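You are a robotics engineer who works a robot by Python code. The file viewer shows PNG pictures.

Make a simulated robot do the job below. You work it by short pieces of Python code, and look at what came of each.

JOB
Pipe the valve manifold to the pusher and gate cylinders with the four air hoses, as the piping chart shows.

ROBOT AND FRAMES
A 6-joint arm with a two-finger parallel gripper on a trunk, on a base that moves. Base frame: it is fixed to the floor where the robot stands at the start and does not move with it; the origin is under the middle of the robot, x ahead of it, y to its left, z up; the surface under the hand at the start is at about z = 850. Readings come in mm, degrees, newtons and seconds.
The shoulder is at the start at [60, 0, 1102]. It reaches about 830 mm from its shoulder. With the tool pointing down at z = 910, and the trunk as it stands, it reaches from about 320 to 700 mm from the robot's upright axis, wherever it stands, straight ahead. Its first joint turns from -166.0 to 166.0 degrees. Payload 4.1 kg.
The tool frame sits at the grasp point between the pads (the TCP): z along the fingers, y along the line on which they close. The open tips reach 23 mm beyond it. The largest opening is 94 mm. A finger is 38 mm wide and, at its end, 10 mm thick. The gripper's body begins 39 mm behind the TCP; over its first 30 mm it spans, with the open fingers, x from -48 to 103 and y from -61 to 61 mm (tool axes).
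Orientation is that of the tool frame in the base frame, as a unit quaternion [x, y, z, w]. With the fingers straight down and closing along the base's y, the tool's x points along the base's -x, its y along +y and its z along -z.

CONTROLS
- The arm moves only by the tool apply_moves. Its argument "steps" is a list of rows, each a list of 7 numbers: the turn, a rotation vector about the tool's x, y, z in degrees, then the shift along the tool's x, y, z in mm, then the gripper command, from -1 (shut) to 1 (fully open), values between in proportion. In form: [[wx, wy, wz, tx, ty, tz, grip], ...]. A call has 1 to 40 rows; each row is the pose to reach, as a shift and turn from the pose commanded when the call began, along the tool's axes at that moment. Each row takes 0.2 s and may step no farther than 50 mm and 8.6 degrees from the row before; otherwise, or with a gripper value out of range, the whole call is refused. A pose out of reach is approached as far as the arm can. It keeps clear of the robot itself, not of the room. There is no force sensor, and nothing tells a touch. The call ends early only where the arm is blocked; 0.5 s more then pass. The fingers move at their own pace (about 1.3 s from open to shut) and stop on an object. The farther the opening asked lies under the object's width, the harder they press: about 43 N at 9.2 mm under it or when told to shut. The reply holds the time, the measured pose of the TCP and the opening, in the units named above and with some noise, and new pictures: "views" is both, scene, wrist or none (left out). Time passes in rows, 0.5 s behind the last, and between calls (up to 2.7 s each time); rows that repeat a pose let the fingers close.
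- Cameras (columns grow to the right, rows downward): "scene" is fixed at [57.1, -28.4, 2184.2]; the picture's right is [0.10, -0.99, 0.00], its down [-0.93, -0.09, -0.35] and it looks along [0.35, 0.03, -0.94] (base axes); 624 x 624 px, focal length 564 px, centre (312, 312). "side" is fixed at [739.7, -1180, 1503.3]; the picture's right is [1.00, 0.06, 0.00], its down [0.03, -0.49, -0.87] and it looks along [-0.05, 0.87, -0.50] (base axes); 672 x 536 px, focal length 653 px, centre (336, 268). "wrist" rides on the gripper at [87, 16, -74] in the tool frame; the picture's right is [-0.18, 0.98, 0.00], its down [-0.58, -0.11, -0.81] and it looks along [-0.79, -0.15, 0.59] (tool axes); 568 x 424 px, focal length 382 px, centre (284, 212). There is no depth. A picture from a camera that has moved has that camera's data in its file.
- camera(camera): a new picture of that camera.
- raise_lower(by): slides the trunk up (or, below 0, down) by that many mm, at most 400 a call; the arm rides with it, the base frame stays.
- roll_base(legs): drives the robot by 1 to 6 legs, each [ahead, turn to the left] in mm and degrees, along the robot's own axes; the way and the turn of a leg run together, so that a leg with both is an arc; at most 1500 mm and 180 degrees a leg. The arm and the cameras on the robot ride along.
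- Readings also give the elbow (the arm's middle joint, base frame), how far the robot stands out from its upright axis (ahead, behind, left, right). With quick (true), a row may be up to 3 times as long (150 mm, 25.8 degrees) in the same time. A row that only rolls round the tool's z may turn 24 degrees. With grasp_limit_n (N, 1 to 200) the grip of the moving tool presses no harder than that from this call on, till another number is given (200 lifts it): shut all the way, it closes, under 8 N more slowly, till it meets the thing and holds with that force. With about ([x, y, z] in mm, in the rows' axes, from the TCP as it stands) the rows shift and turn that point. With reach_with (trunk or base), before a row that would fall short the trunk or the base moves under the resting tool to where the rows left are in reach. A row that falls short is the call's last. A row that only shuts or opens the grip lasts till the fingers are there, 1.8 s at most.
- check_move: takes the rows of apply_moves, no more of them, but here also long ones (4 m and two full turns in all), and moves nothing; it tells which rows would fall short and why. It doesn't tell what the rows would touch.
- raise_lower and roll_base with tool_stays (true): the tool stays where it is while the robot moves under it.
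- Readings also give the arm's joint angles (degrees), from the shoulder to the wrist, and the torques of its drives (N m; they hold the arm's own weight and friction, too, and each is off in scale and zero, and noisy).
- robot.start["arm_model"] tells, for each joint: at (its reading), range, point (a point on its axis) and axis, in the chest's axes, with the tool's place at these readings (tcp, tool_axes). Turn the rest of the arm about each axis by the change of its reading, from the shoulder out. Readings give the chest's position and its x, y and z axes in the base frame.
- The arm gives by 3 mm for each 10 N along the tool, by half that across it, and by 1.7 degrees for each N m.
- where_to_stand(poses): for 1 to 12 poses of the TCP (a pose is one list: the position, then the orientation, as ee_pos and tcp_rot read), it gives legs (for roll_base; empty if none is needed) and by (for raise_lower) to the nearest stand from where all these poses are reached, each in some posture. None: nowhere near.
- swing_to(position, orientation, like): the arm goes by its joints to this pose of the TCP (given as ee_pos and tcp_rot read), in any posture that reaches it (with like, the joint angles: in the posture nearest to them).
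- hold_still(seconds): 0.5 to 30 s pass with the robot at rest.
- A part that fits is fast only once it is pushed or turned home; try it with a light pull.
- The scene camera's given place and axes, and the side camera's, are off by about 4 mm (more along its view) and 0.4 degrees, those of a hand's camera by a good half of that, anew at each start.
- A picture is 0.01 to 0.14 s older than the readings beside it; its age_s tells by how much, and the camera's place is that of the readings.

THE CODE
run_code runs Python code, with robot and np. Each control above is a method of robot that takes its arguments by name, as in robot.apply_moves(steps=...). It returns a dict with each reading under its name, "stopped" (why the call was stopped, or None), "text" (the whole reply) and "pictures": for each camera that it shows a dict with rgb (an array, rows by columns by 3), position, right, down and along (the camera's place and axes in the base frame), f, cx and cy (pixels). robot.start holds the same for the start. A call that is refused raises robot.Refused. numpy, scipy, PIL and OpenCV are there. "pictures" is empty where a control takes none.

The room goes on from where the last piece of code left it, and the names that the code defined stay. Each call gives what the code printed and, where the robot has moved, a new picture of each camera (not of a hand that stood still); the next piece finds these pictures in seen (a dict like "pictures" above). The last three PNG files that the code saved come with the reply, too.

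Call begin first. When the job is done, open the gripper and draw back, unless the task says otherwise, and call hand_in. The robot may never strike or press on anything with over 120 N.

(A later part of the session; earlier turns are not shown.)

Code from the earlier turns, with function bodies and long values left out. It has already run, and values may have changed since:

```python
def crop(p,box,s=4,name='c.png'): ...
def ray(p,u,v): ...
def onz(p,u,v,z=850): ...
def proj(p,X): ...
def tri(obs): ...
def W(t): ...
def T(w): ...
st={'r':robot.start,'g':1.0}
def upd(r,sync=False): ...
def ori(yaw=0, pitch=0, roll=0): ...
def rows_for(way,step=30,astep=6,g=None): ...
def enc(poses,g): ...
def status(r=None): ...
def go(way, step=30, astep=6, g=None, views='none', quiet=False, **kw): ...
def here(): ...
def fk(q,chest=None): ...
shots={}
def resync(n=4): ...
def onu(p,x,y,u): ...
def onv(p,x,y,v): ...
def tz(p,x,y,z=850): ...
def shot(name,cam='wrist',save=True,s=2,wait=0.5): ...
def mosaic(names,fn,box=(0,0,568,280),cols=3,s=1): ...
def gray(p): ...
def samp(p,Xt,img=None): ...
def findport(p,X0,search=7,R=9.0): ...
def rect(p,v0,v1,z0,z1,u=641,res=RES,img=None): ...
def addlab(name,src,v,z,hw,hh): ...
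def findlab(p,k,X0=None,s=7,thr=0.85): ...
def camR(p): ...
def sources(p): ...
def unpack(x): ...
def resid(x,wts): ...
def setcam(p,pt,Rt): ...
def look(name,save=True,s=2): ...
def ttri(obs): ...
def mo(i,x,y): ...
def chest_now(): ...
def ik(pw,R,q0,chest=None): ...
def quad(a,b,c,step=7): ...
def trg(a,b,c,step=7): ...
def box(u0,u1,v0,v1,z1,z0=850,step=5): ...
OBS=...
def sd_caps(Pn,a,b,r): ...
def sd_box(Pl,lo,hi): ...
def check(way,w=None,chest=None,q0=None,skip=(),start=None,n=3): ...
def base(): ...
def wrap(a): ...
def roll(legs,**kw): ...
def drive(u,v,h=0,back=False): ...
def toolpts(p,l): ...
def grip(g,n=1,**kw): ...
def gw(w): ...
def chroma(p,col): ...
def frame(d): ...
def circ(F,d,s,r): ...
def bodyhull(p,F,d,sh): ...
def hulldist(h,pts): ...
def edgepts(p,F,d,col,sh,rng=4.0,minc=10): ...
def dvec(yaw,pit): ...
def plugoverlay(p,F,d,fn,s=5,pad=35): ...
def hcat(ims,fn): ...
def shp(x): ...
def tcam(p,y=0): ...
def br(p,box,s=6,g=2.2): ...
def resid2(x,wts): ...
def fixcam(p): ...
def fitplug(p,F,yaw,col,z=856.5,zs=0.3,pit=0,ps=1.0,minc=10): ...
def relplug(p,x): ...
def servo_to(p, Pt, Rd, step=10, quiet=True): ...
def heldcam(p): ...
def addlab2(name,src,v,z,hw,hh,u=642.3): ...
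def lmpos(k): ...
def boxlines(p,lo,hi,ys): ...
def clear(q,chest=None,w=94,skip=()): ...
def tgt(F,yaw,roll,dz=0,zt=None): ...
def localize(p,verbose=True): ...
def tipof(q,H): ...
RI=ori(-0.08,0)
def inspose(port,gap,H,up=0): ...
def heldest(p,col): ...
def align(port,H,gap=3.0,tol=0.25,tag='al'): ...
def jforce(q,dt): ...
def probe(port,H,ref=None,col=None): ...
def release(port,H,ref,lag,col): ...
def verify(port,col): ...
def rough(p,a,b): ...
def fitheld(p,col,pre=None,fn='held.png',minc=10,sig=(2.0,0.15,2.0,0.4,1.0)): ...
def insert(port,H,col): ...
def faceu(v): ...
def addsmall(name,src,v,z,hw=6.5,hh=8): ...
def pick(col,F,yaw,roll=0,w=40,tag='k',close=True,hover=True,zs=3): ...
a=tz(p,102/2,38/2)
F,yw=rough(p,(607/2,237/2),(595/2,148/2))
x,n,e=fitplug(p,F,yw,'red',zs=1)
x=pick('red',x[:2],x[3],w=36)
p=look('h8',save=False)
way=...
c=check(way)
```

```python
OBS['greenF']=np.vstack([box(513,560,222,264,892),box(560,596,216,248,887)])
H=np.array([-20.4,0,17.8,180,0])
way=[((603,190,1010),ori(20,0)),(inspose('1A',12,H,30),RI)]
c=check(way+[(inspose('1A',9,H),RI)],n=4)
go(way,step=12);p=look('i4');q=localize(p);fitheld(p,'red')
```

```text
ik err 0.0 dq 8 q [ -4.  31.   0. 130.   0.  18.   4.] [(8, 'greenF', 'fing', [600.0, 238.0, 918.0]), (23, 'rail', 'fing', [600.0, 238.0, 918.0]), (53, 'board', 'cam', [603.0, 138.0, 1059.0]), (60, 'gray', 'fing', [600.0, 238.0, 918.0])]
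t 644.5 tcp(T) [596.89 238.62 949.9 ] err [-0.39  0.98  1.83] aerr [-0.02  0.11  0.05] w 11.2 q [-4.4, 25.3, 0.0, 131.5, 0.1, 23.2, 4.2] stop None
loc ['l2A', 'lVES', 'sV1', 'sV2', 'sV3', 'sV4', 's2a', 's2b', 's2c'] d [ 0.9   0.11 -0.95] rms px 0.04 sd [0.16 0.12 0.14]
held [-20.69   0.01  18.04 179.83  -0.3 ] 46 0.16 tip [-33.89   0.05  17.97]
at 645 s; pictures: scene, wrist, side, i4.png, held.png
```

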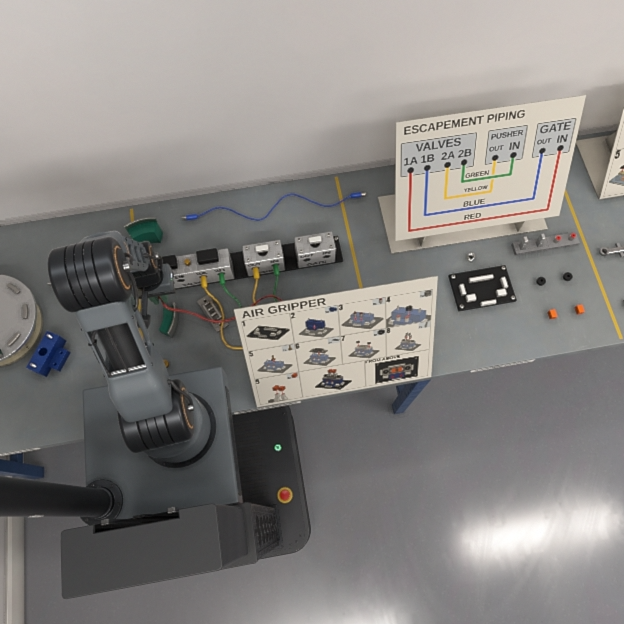

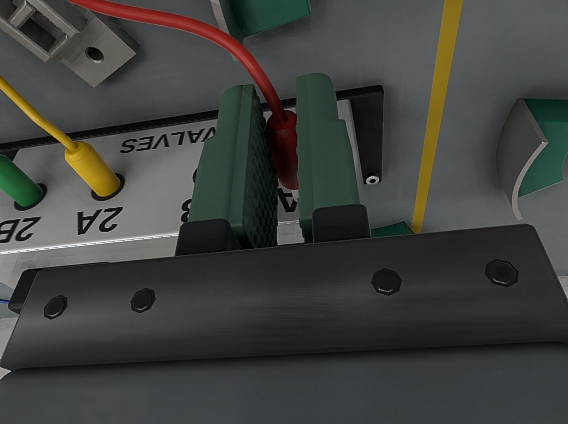

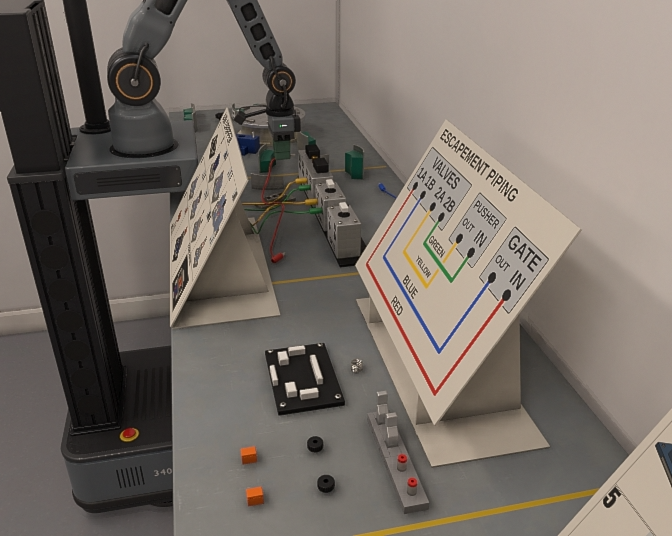

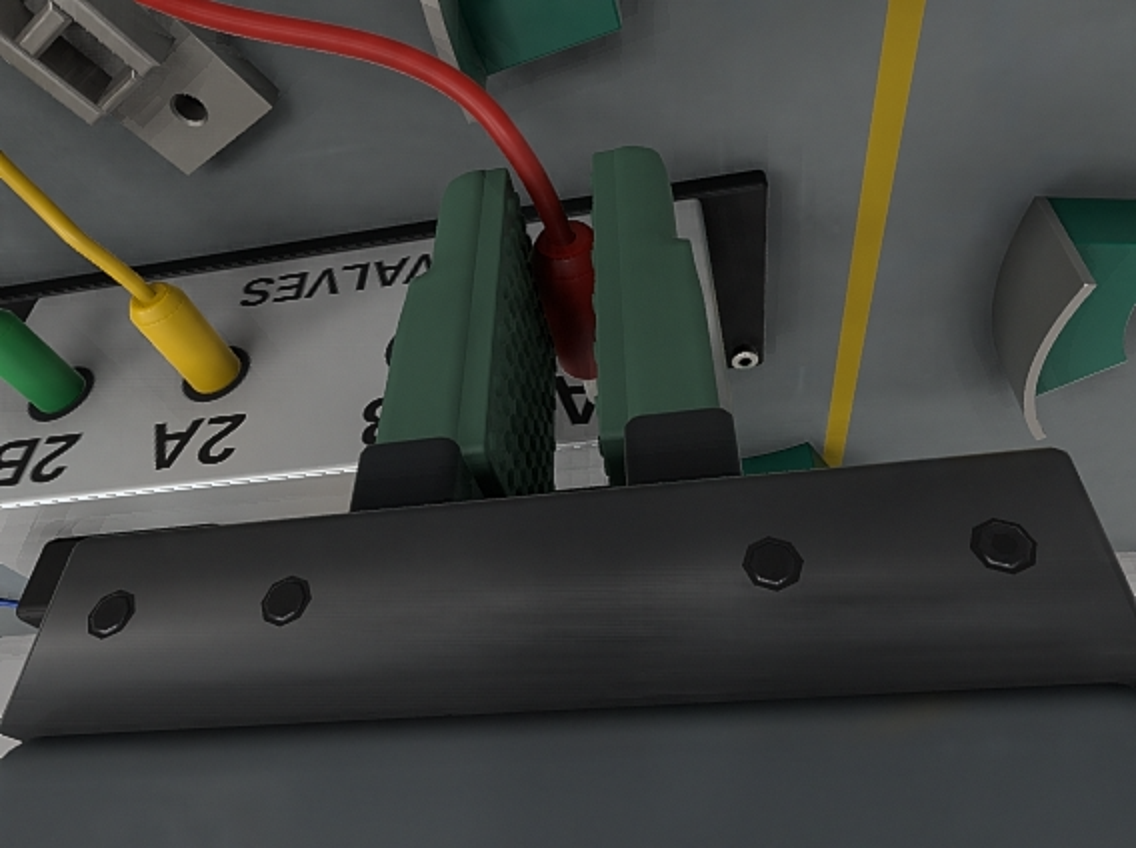

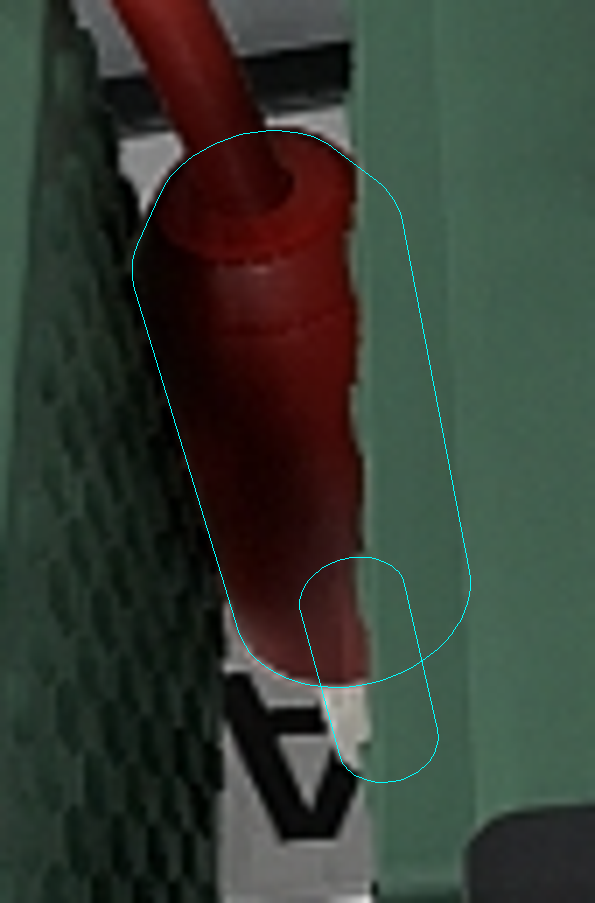

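```python
H=np.array([-20.55,0,17.9,180,0])
insert('1A',H,'red')
```

```text
loc ['l2A', 'lVES', 'sV1', 'sV2', 'sV3', 'sV4', 's2a', 's2b', 's2c'] d [ 0.9   0.1  -0.96] rms px 0.04 sd [0.16 0.12 0.14]
loc ['lVES', 'sV1', 'sV2', 'sV3', 'sV4'] d [ 0.07  0.91 -0.28] rms px 0.04 sd [0.33 0.24 0.32]
tip err [-4.51 -0.75  0.01]
tip err [-3.48  0.6  -0.29]
tip err [-3.37 -0.45  0.39]
tip err [-2.39  0.48  0.52]
depth -1.50 lat 0.35 -0.60 lag [0. 0. 0.] F [0. 0. 0.] dir [-0.01 -0.09]
depth 1.69 lat -0.19 -0.63 lag [ 1.2  -0.31 -0.37] F [ 0. -0. -0.] dir [-0.04 -0.13]
depth 2.68 lat 0.19 0.23 lag [0.18 0.03 0.48] F [ 2. -2. -1.] dir [ 0.  -0.1]
depth 3.67 lat 0.11 0.14 lag [-0.81 -0.05  0.43] F [ 3. -2.  0.] dir [ 0.   -0.17]
depth 5.93 lat 0.24 0.31 lag [-0.55  0.01  0.59] F [ 3. -3. -0.] dir [ 0.1  -0.16]
depth 7.32 lat 0.11 0.08 lag [-1.1  -0.11  0.47] F [ 4. -4.  2.] dir [ 0.1  -0.34]
depth 8.24 lat 0.09 0.05 lag [-2.2  -0.13  0.41] F [ 6. -5. -0.] dir [ 0.09 -0.29]
depth 8.97 lat 0.11 -0.03 lag [-3.43 -0.15  0.39] F [ 8. -6.  0.] dir [ 0.16 -0.4 ]
depth 10.99 lat 0.12 0.02 lag [-3.37 -0.18  0.53] F [ 6. -7.  4.] dir [ 0.22 -0.55]
depth 12.55 lat 0.14 -0.01 lag [-3.81 -0.13  0.5 ] F [ 6. -6.  5.] dir [ 0.17 -0.55]
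depth 13.34 lat 0.14 -0.04 lag [-5.01 -0.1   0.48] F [ 9. -7.  3.] dir [ 0.15 -0.58]
depth 13.30 lat 0.16 -0.06 lag [-6.95 -0.06  0.64] F [12. -5.  7.] dir [ 0.11 -0.86]
depth 13.36 lat 0.13 -0.11 lag [-8.9  -0.09  0.59] F [14. -5.  5.] dir [ 0.12 -0.87]
pull
depth 13.42 lat 0.10 -0.01 lag [ 2.23 -0.13  0.09] F [ 1. -4. -4.] dir [0.1  0.16]
depth 13.41 lat 0.13 -0.05 lag [-5.78 -0.02  0.47] F [ 9. -3.  3.] dir [ 0.01 -0.57]
t 675.0 tcp(T) [622.66 237.05 919.8 ] err [-1.1   0.31  2.38] aerr [-0.13  0.05 -0.24] w 28.4 q [-3.9, 33.0, 0.0, 125.6, 0.0, 21.4, 3.6] stop None
t 677.6 tcp(T) [608.32 236.38 963.4 ] err [-0.44 -0.36  0.98] aerr [-0.24  0.03 -0.35] w 60.2 q [-4.0, 23.8, 0.0, 129.5, 0.0, 26.7, 3.7] stop None
loc ['lA', 'sV0', 'sV4', 's1a', 's2b', 's2c'] d [0.1  0.72 0.47] rms px 0.06 sd [0.15 0.07 0.14]
seated: collar - port [ 0.31 -0.01  0.  ] [0.16 2.02] 108 0.19
at 678 s; pictures: scene, wrist, side, v1A.png, a.png
```

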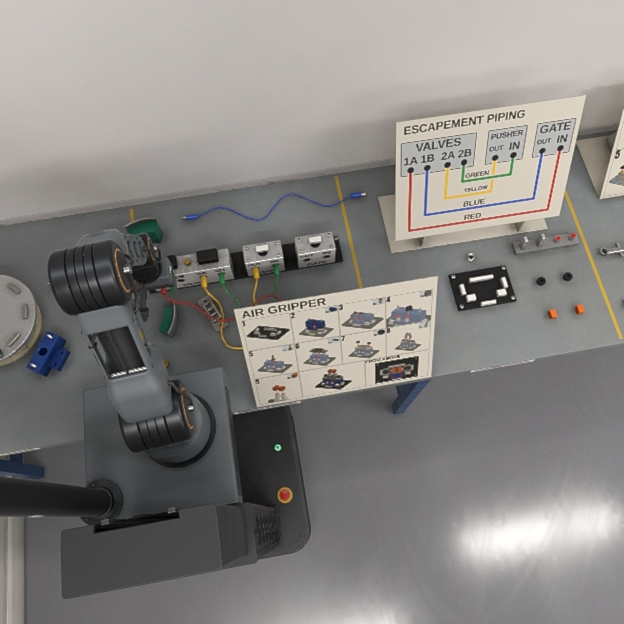

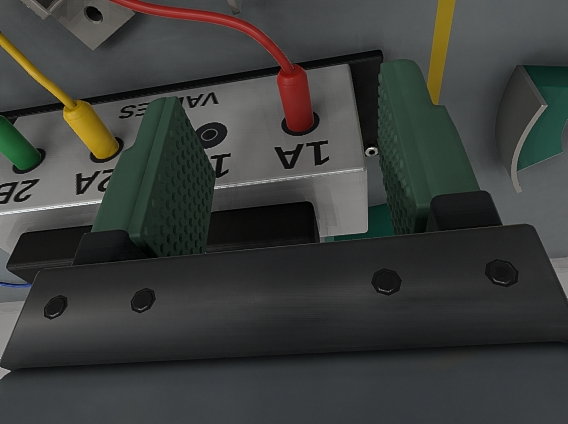

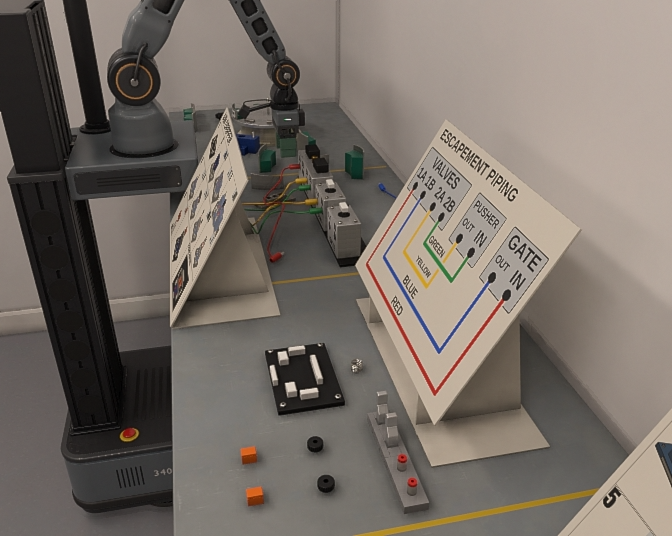

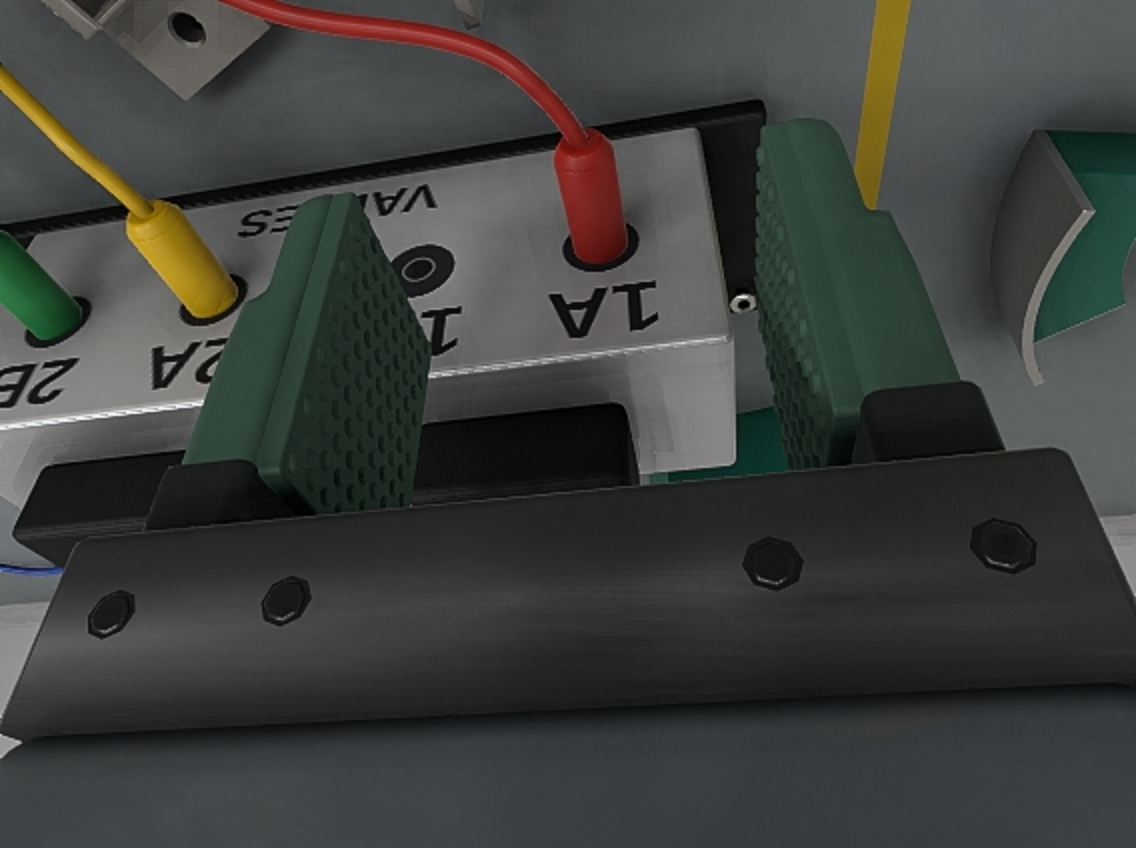

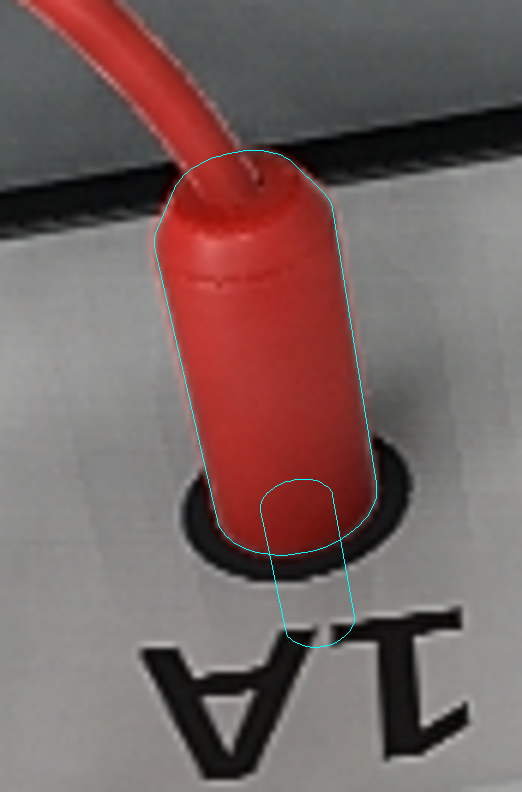

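```python
D=seen['side'];print(tz(D,272,259,856.5),tz(D,283,255,856.5))
way=[((607,220,1010),ori(0,0)),((607,100,1020),ori(-20,0)),((600,0,1010),ori(-60,0)),((575,-110,985),ori(-85,0))]
c=check(way)
if c[0]>10 and c[1]<1: go(way);look('k')
```

```text
[ 515.08 -166.61  856.5 ] [ 539.66 -154.57  856.5 ]
ik err 0.0 dq 5 q [ 46.  33.   0. 107.   0.  40.  39.] [(27, 'rail', 'fing', [608.0, 231.0, 978.0]), (58, 'board', 'body', [575.0, -110.0, 985.0]), (69, 'greenF', 'fing', [608.0, 231.0, 978.0])]
t 682.4 tcp(T) [ 575.85 -109.78  985.  ] err [ 0.85  0.22 -0.  ] aerr [-0.06 -0.09  0.06] w 60.2 q [46.3, 33.2, 0.0, 106.4, 0.0, 40.2, 38.5] stop None
at 683 s; pictures: scene, wrist, side, k.png
```

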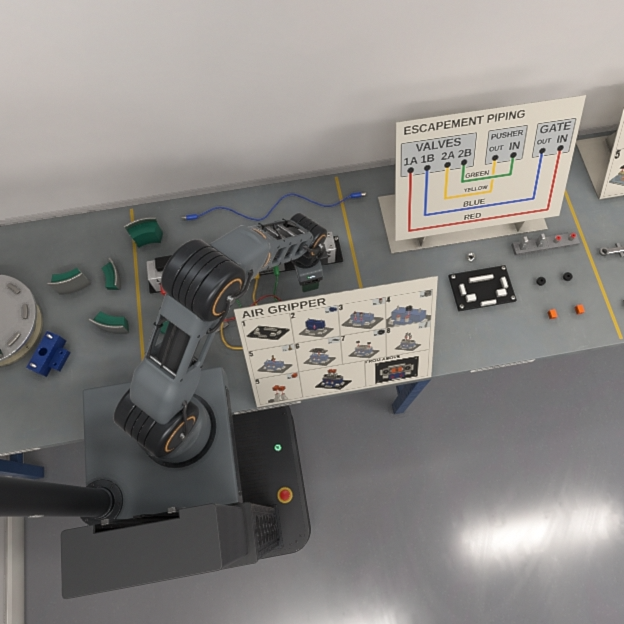

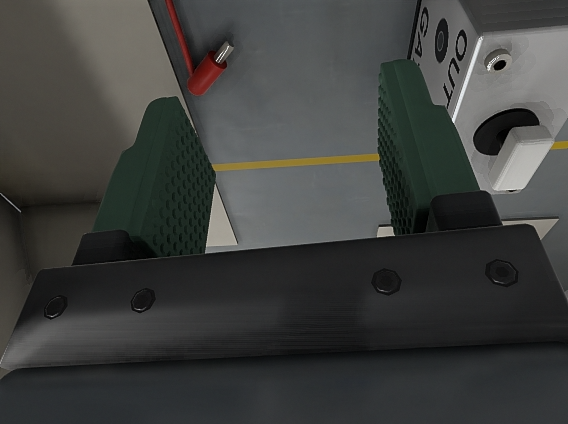

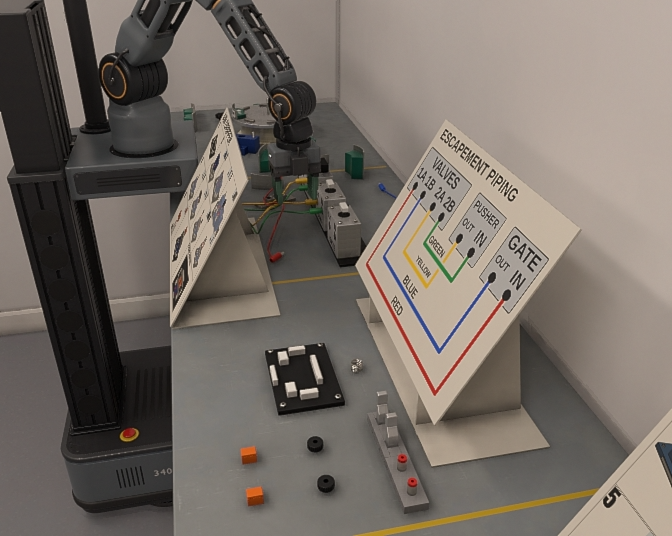

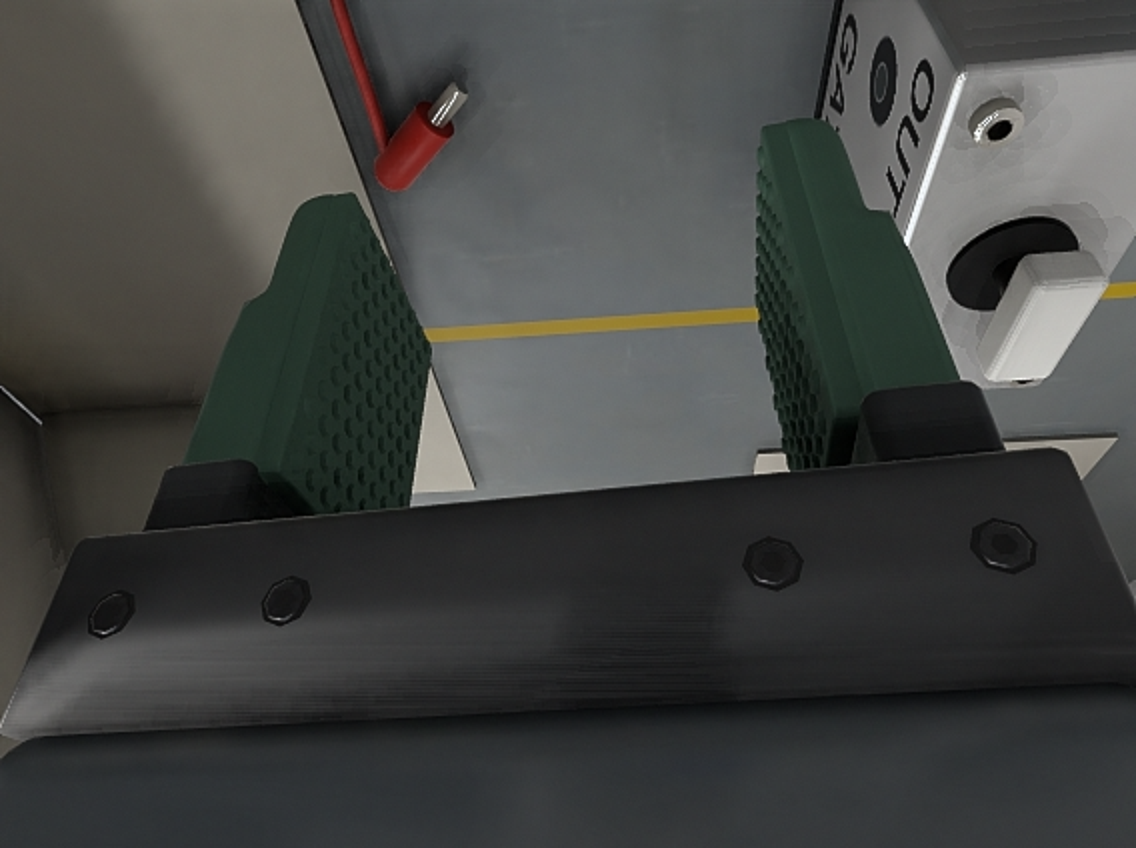

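```python
p=shots['k'];F,yw=rough(p,(437/2,118/2),(392/2,177/2));x,n,e=fitplug(p,F,yw,'red',zs=1);print(F,yw,x,n,e)
plugoverlay(p,x[:3],dvec(*x[3:]),'a.png')
print('hose',[tz(p,a/2,b/2,853) for a,b in[(381,140),(362,75),(338,3)]],'foot',tz(p,300/2,0,852))
go([((585,-110,1010),None)],quiet=True)
roll([[88,0]],tool_stays=True);resync(1)
FX=-19
way=[((585,-120,1000),ori(-20,0)),((570,-125,960),ori(x[3],0)),tgt(x[:2],x[3],0,25),tgt(x[:2],x[3],0)]
way2=[tgt((550,-165),10,0,4),tgt((564,-189),-60,0,4),tgt((564,-189),-60,0,0)]
check(way,w=20);check(way+way2,w=20)
FX=21
check([tgt((564,-189),-60,0,30),tgt((564,-189),-60,0,0)],w=34)
```

```text
[ 533.   -148.03  856.5 ] 44.702366661490466 [ 532.7  -148.42  856.41   42.93   -0.03] 71 0.06440494677195296
hose [array([ 513.12, -155.86,  853.  ]), array([ 513.86, -134.81,  853.  ]), array([ 513.78, -114.69,  853.  ])] foot [ 503.63 -113.42  852.  ]
base (array([ 294.21,  214.1 , 1155.2 ]), np.float64(-0.1986302744378372)) None
t 685.9 tcp(T) [ 584.58 -111.24 1009.  ] err [-86.94  -1.93  -2.25] aerr [ 0.03 -0.14 -0.17] w 60.2 q [54.5, 23.5, 0.0, 117.6, -0.1, 38.7, 30.2] stop None
ik err 0.0 dq 8 q [  61.   44.    0.  115.    0.   21. -104.] [(13, 'board', 'cam', [576.0, -123.0, 975.0]), (32, 'rail', 'body', [547.0, -135.0, 874.0]), (163, 'chart', 'body', [547.0, -135.0, 899.0])]
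ik err 0.0 dq 8 q [62. 52.  0. 97.  0. 31. -2.] [(1, 'rail', 'body', [574.0, -205.0, 878.0]), (13, 'board', 'cam', [576.0, -123.0, 975.0]), (108, 'chart', 'body', [572.0, -196.0, 878.0])]
ik err 0.0 dq 7 q [ 62.  48.   0. 107.   0.  26.  -3.] [(20, 'rail', 'body', [554.0, -171.0, 889.0]), (31, 'board', 'fore', [554.0, -171.0, 874.0]), (148, 'chart', 'body', [554.0, -171.0, 874.0])]
at 686 s; pictures: scene, wrist, side, a.png
```

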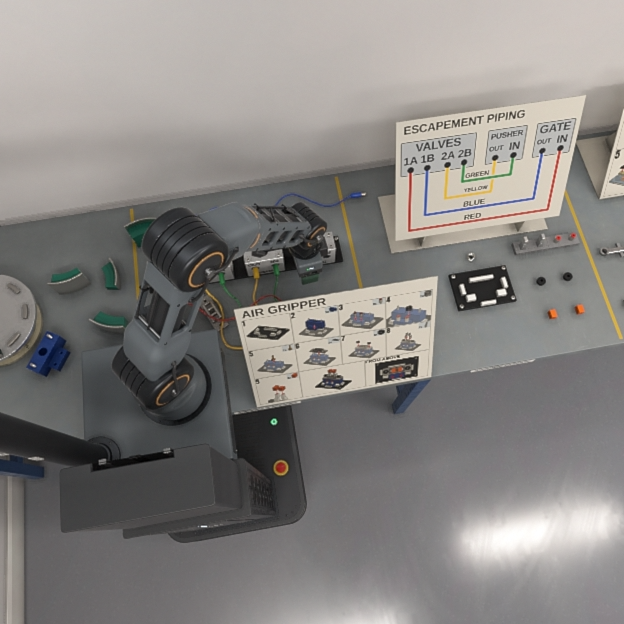

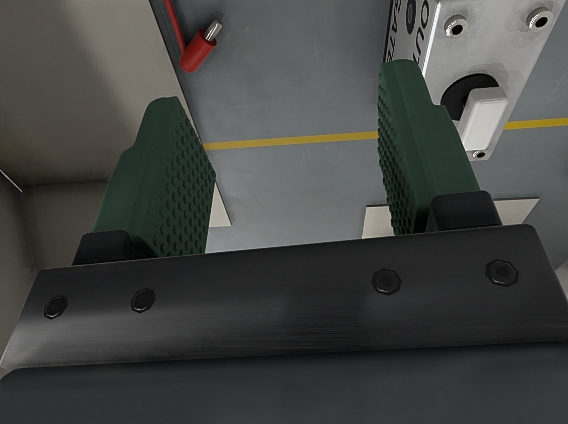

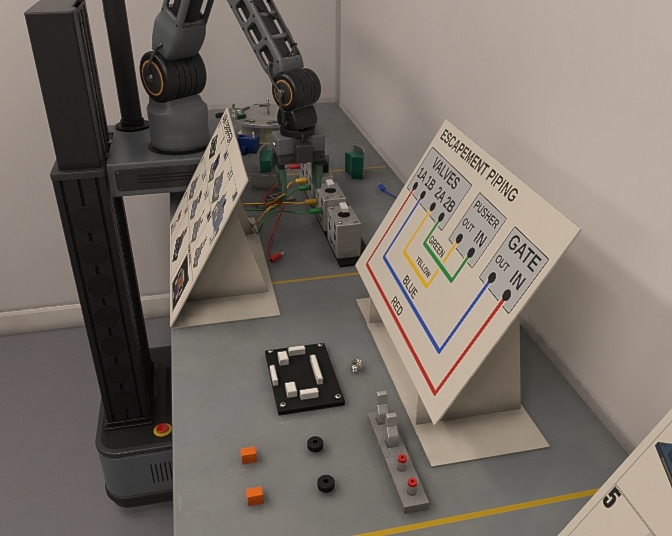

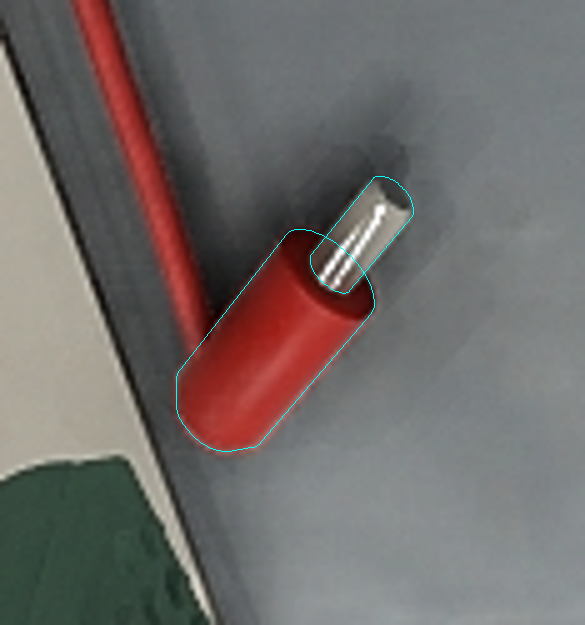

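```python
FX=-21;ZT=875
way=[((592,-120,1000),ori(-30,0)),((590,-122,965),ori(20,0)),((572,-125,945),ori(x[3],0)),tgt(x[:2],x[3],0,25)]
way2=[tgt(x[:2],x[3],0,4),tgt((542,-165),5,0,4),tgt((550,-180),-35,0,4),tgt((553,-188),-65,0,4),tgt((553,-188),-65,0,0.3)]
c=check(way+[tgt(x[:2],x[3],0)]+way2,w=20)
if c[0]>=7:
    go(way,g=gw(20),step=15)
    p=look('k0',save=False);servo_to(p,*tgt(x[:2],x[3],0,7));p=look('k1',save=False)
    plugoverlay(p,x[:3],dvec(*x[3:]),'a.png')
FX=21;ZT=874.3
```

```text
ik err 0.0 dq 8 q [64. 51.  0. 98.  0. 31.  1.] [(11, 'rail', 'body', [565.0, -200.0, 879.0]), (27, 'board', 'cam', [591.0, -121.0, 990.0]), (110, 'chart', 'body', [567.0, -192.0, 879.0])]
t 692.3 tcp(T) [ 547.2  -132.77  901.3 ] err [-0.87  1.35  1.3 ] aerr [ 0.06 -0.1  -0.25] w 20.2 q [60.8, 39.8, 0.0, 116.4, 0.5, 23.8, -104.5] stop None
at 694 s; pictures: scene, wrist, side, a.png
```

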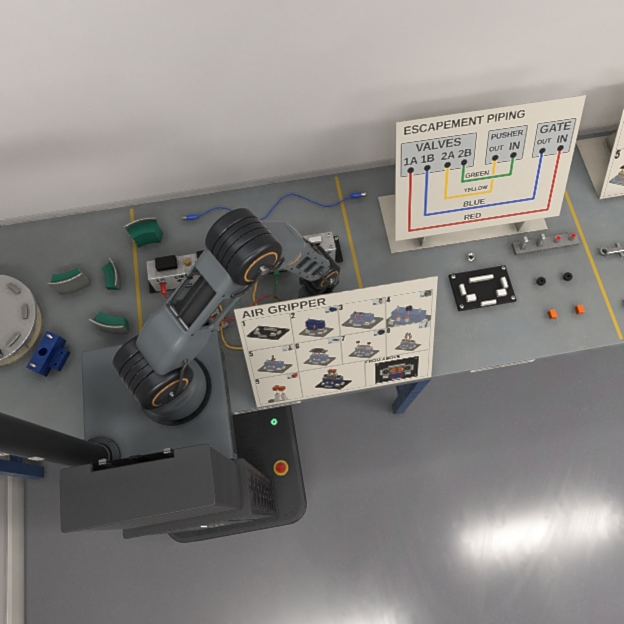

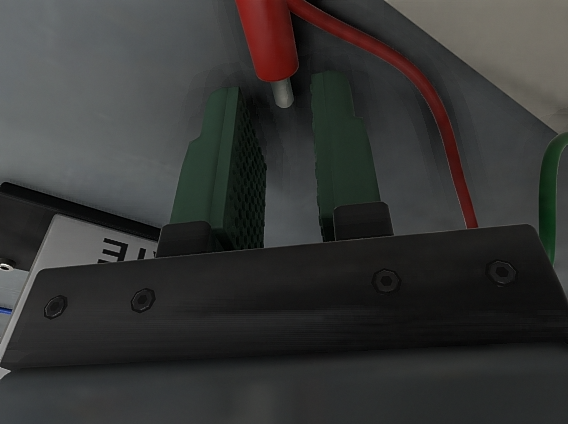

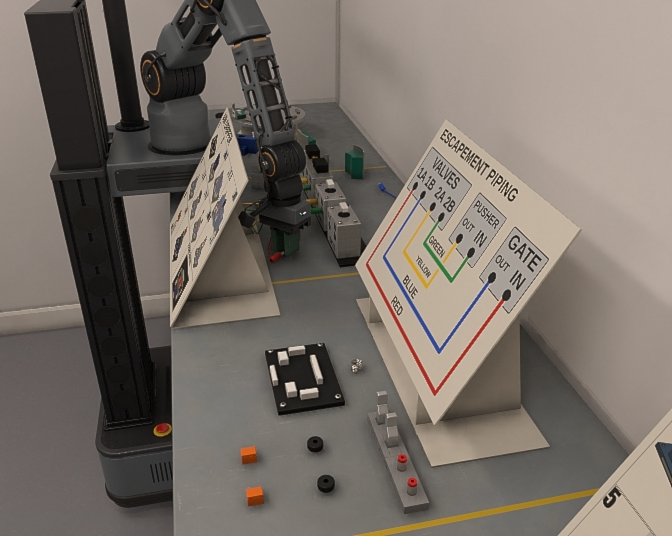

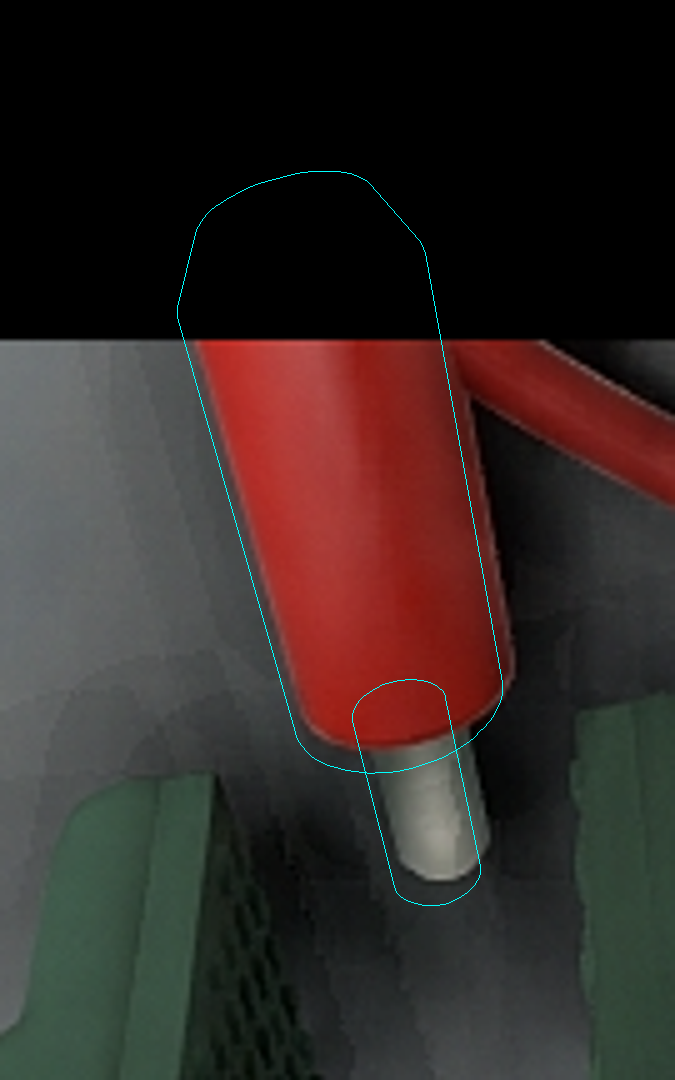

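```python
FX=-20;ZT=875.3
servo_to(p,*tgt(x[:2],x[3],0,0),step=3)
grip(gw(10));grip(-1,2)
off=here()-tgt(x[:2],x[3],0,0)[0];print(off)
way2=[(a+off,b) for a,b in [tgt(x[:2],x[3],0,4),tgt((542,-165),5,0,4),tgt((550,-180),-35,0,4),tgt((553,-188),-65,0,4),tgt((553,-188),-65,0,0.3)]]
FX=21;ZT=874.3
go(way2,step=6,astep=4)
grip(gw(34));go([(here()+(0,0,22),None),(tgt((553,-188),-65,0,32)[0]+off,None)],quiet=True,step=12);look('k')
```

```text
t 695.5 tcp(T) [ 548.23 -133.17  874.2 ] err [-1.13  1.55 -0.26] aerr [ 0.14  0.4  -0.31] w 10.3 q [60.4, 44.2, 0.0, 114.8, -1.6, 20.9, -102.2] stop None
t 696.5 tcp(T) [ 548.13 -133.14  874.1 ] err [-1.22  1.58 -0.36] aerr [ 0.04  0.34 -0.31] w 4.4 q [60.4, 44.2, 0.0, 114.8, -1.5, 20.9, -102.2] stop None
[ 2.02  0.08 -0.84]
t 702.9 tcp(T) [ 563.44 -205.67  875.5 ] err [-0.03  0.38  0.74] aerr [-0.26 -0.01 -0.23] w 4.4 q [63.4, 50.9, 0.0, 98.4, 0.4, 30.7, 0.7] stop None
t 703.9 tcp(T) [ 563.5 -205.8  875.3] err [0.03 0.25 0.54] aerr [-0.26 -0.01 -0.23] w 33.9 q [63.4, 50.9, 0.0, 98.3, 0.5, 30.7, 0.7] stop None
at 706 s; pictures: scene, wrist, side, k.png
```

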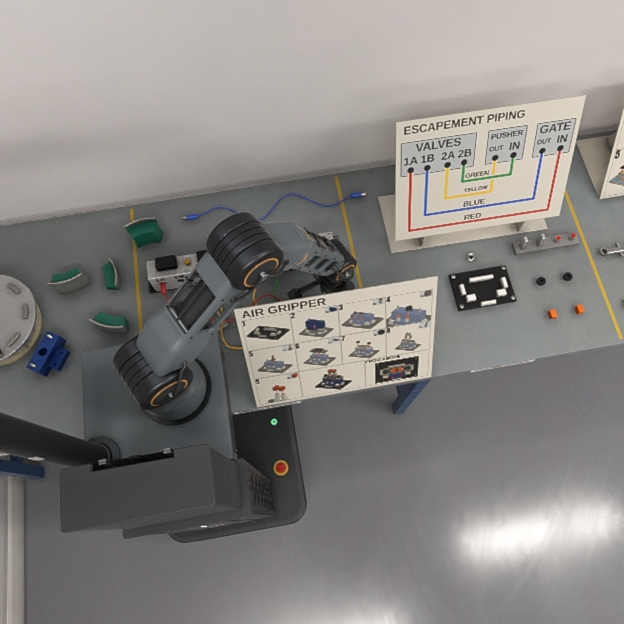

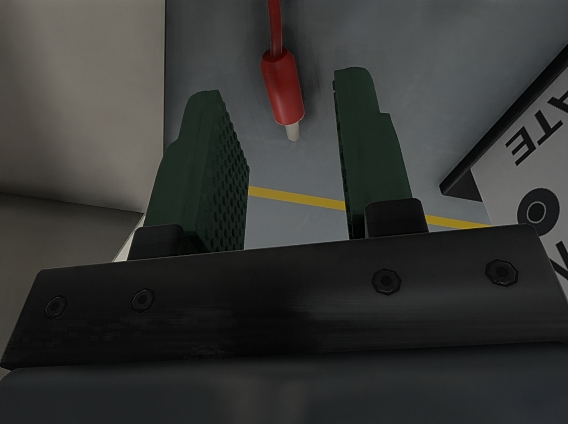

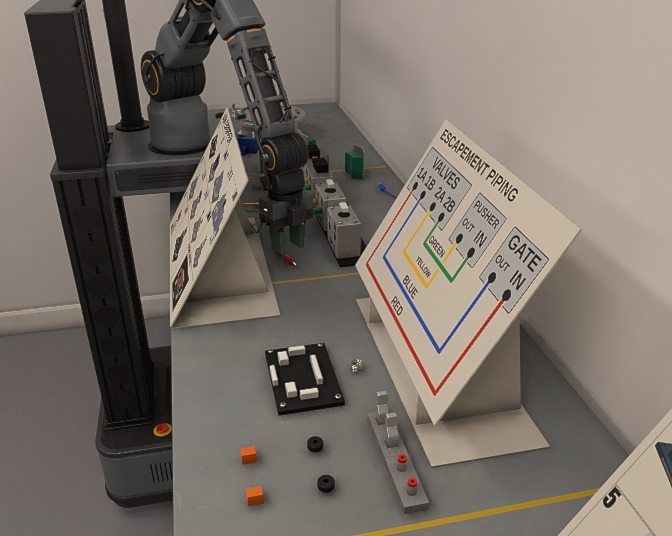

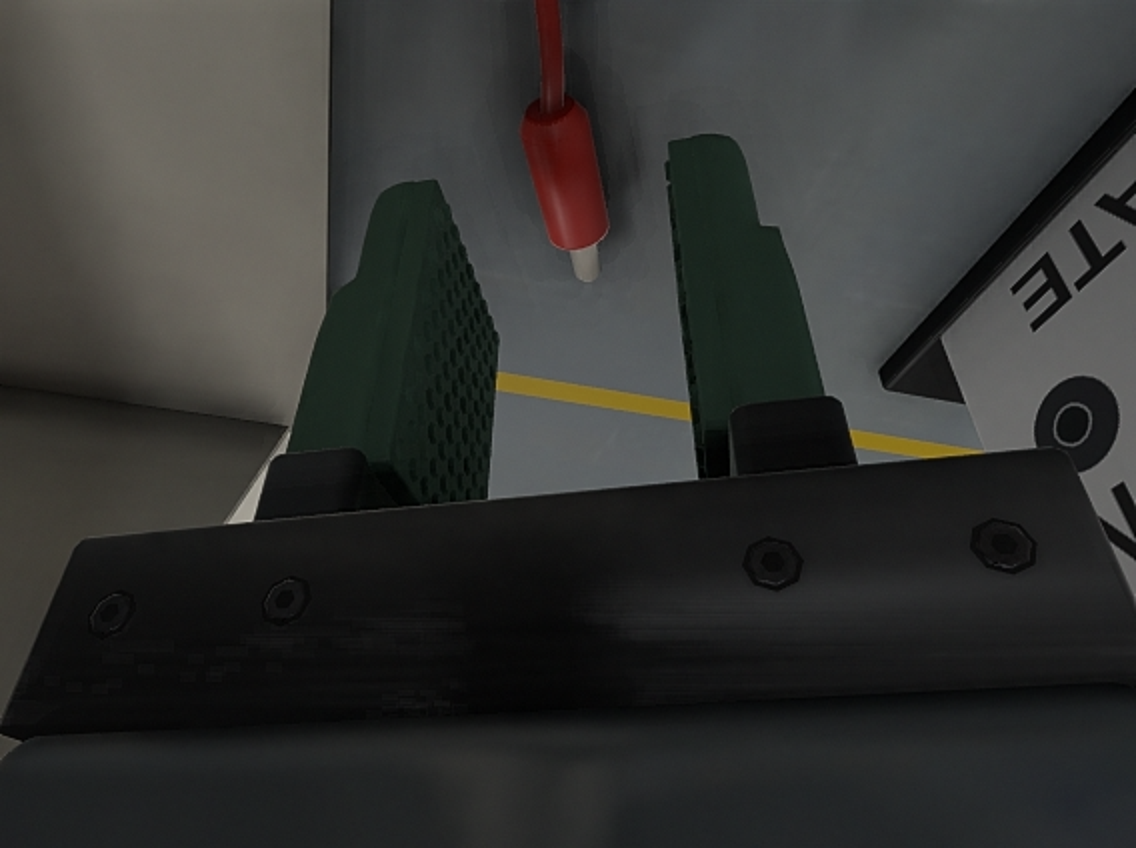

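```python
F,yw=rough(shots['k'],(578/2,230/2),(552/2,112/2))
x=pick('red',F,yw,w=34,hover=False)
go([(here()+(0,3,14),None)],step=5,quiet=True)
p=look('h9',save=False);fitheld(p,'red')
a,b=st['pre'];H=np.array([a[0],0,a[2],180,0])
way=[((555,-160,945),ori(-55,0)),((582,-160,952),ori(-20,0)),(inspose('GI',15,H,28),RI)]
c=check(way);assert c[0]>10
go(way,step=8,astep=4);p=look('i5');q=localize(p);fitheld(p,'red')
```

```text
plug [ 551.86 -185.31  858.01  -64.17    0.09] 125 0.18 in tool [-16.66  -1.8   49.47] [-1.    0.01 -0.  ]
plug [ 552.12 -186.05  858.68  -64.17    0.13] 125 0.19 in tool [-22.61   1.38  24.3 ] [-1.  0. -0.]
plug [ 552.62 -186.29  857.94  -64.24    0.26] 128 0.19 in tool [-21.29  -0.39  18.73] [-1.  0. -0.]
plug [ 552.9  -186.34  858.    -64.22    0.22] 129 0.19 in tool [-20.49   0.25  17.61] [-1.  0. -0.]
t 710.9 tcp(T) [ 542.95 -167.55  874.9 ] err [-1.27 -0.41  1.52] aerr [-0.22  0.    0.13] w 16.6 q [63.5, 46.7, 0.0, 108.6, 0.6, 24.7, 0.0] stop None
t 711.9 tcp(T) [ 542.83 -167.62  874.9 ] err [-1.39 -0.48  1.52] aerr [-0.22  0.    0.13] w 11.5 q [63.6, 46.7, 0.0, 108.6, 0.6, 24.7, 0.0] stop None
held [-20.49   0.01  17.34 180.11  -1.38] 64 0.2 tip [-33.69  -0.01  17.02]
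ik err 0.0 dq 6 q [ 58.  39.   0. 104.  -0.  36. -58.] [(29, 'rail', 'body', [548.0, -163.0, 907.0]), (31, 'board', 'fore', [548.0, -163.0, 907.0]), (120, 'chart', 'body', [594.0, -172.0, 946.0])]
t 718.3 tcp(T) [ 592.3  -172.13  948.1 ] err [-1.3   0.28  1.76] aerr [-0.03  0.23 -0.18] w 11.5 q [58.0, 39.1, 0.0, 104.4, -0.3, 36.6, -58.0] stop None
loc ['GO', 'lOUTg', 'lGA', 'sG0', 'sG1', 'sO3', 'sO4'] d [-0.02  0.17 -0.89] rms px 0.03 sd [0.23 0.09 0.16]
held [-19.95  -0.02  17.27 180.45  -0.46] 31 0.21 tip [-33.15  -0.13  17.16]
at 719 s; pictures: scene, wrist, side, pick.png, i5.png, held.png
```

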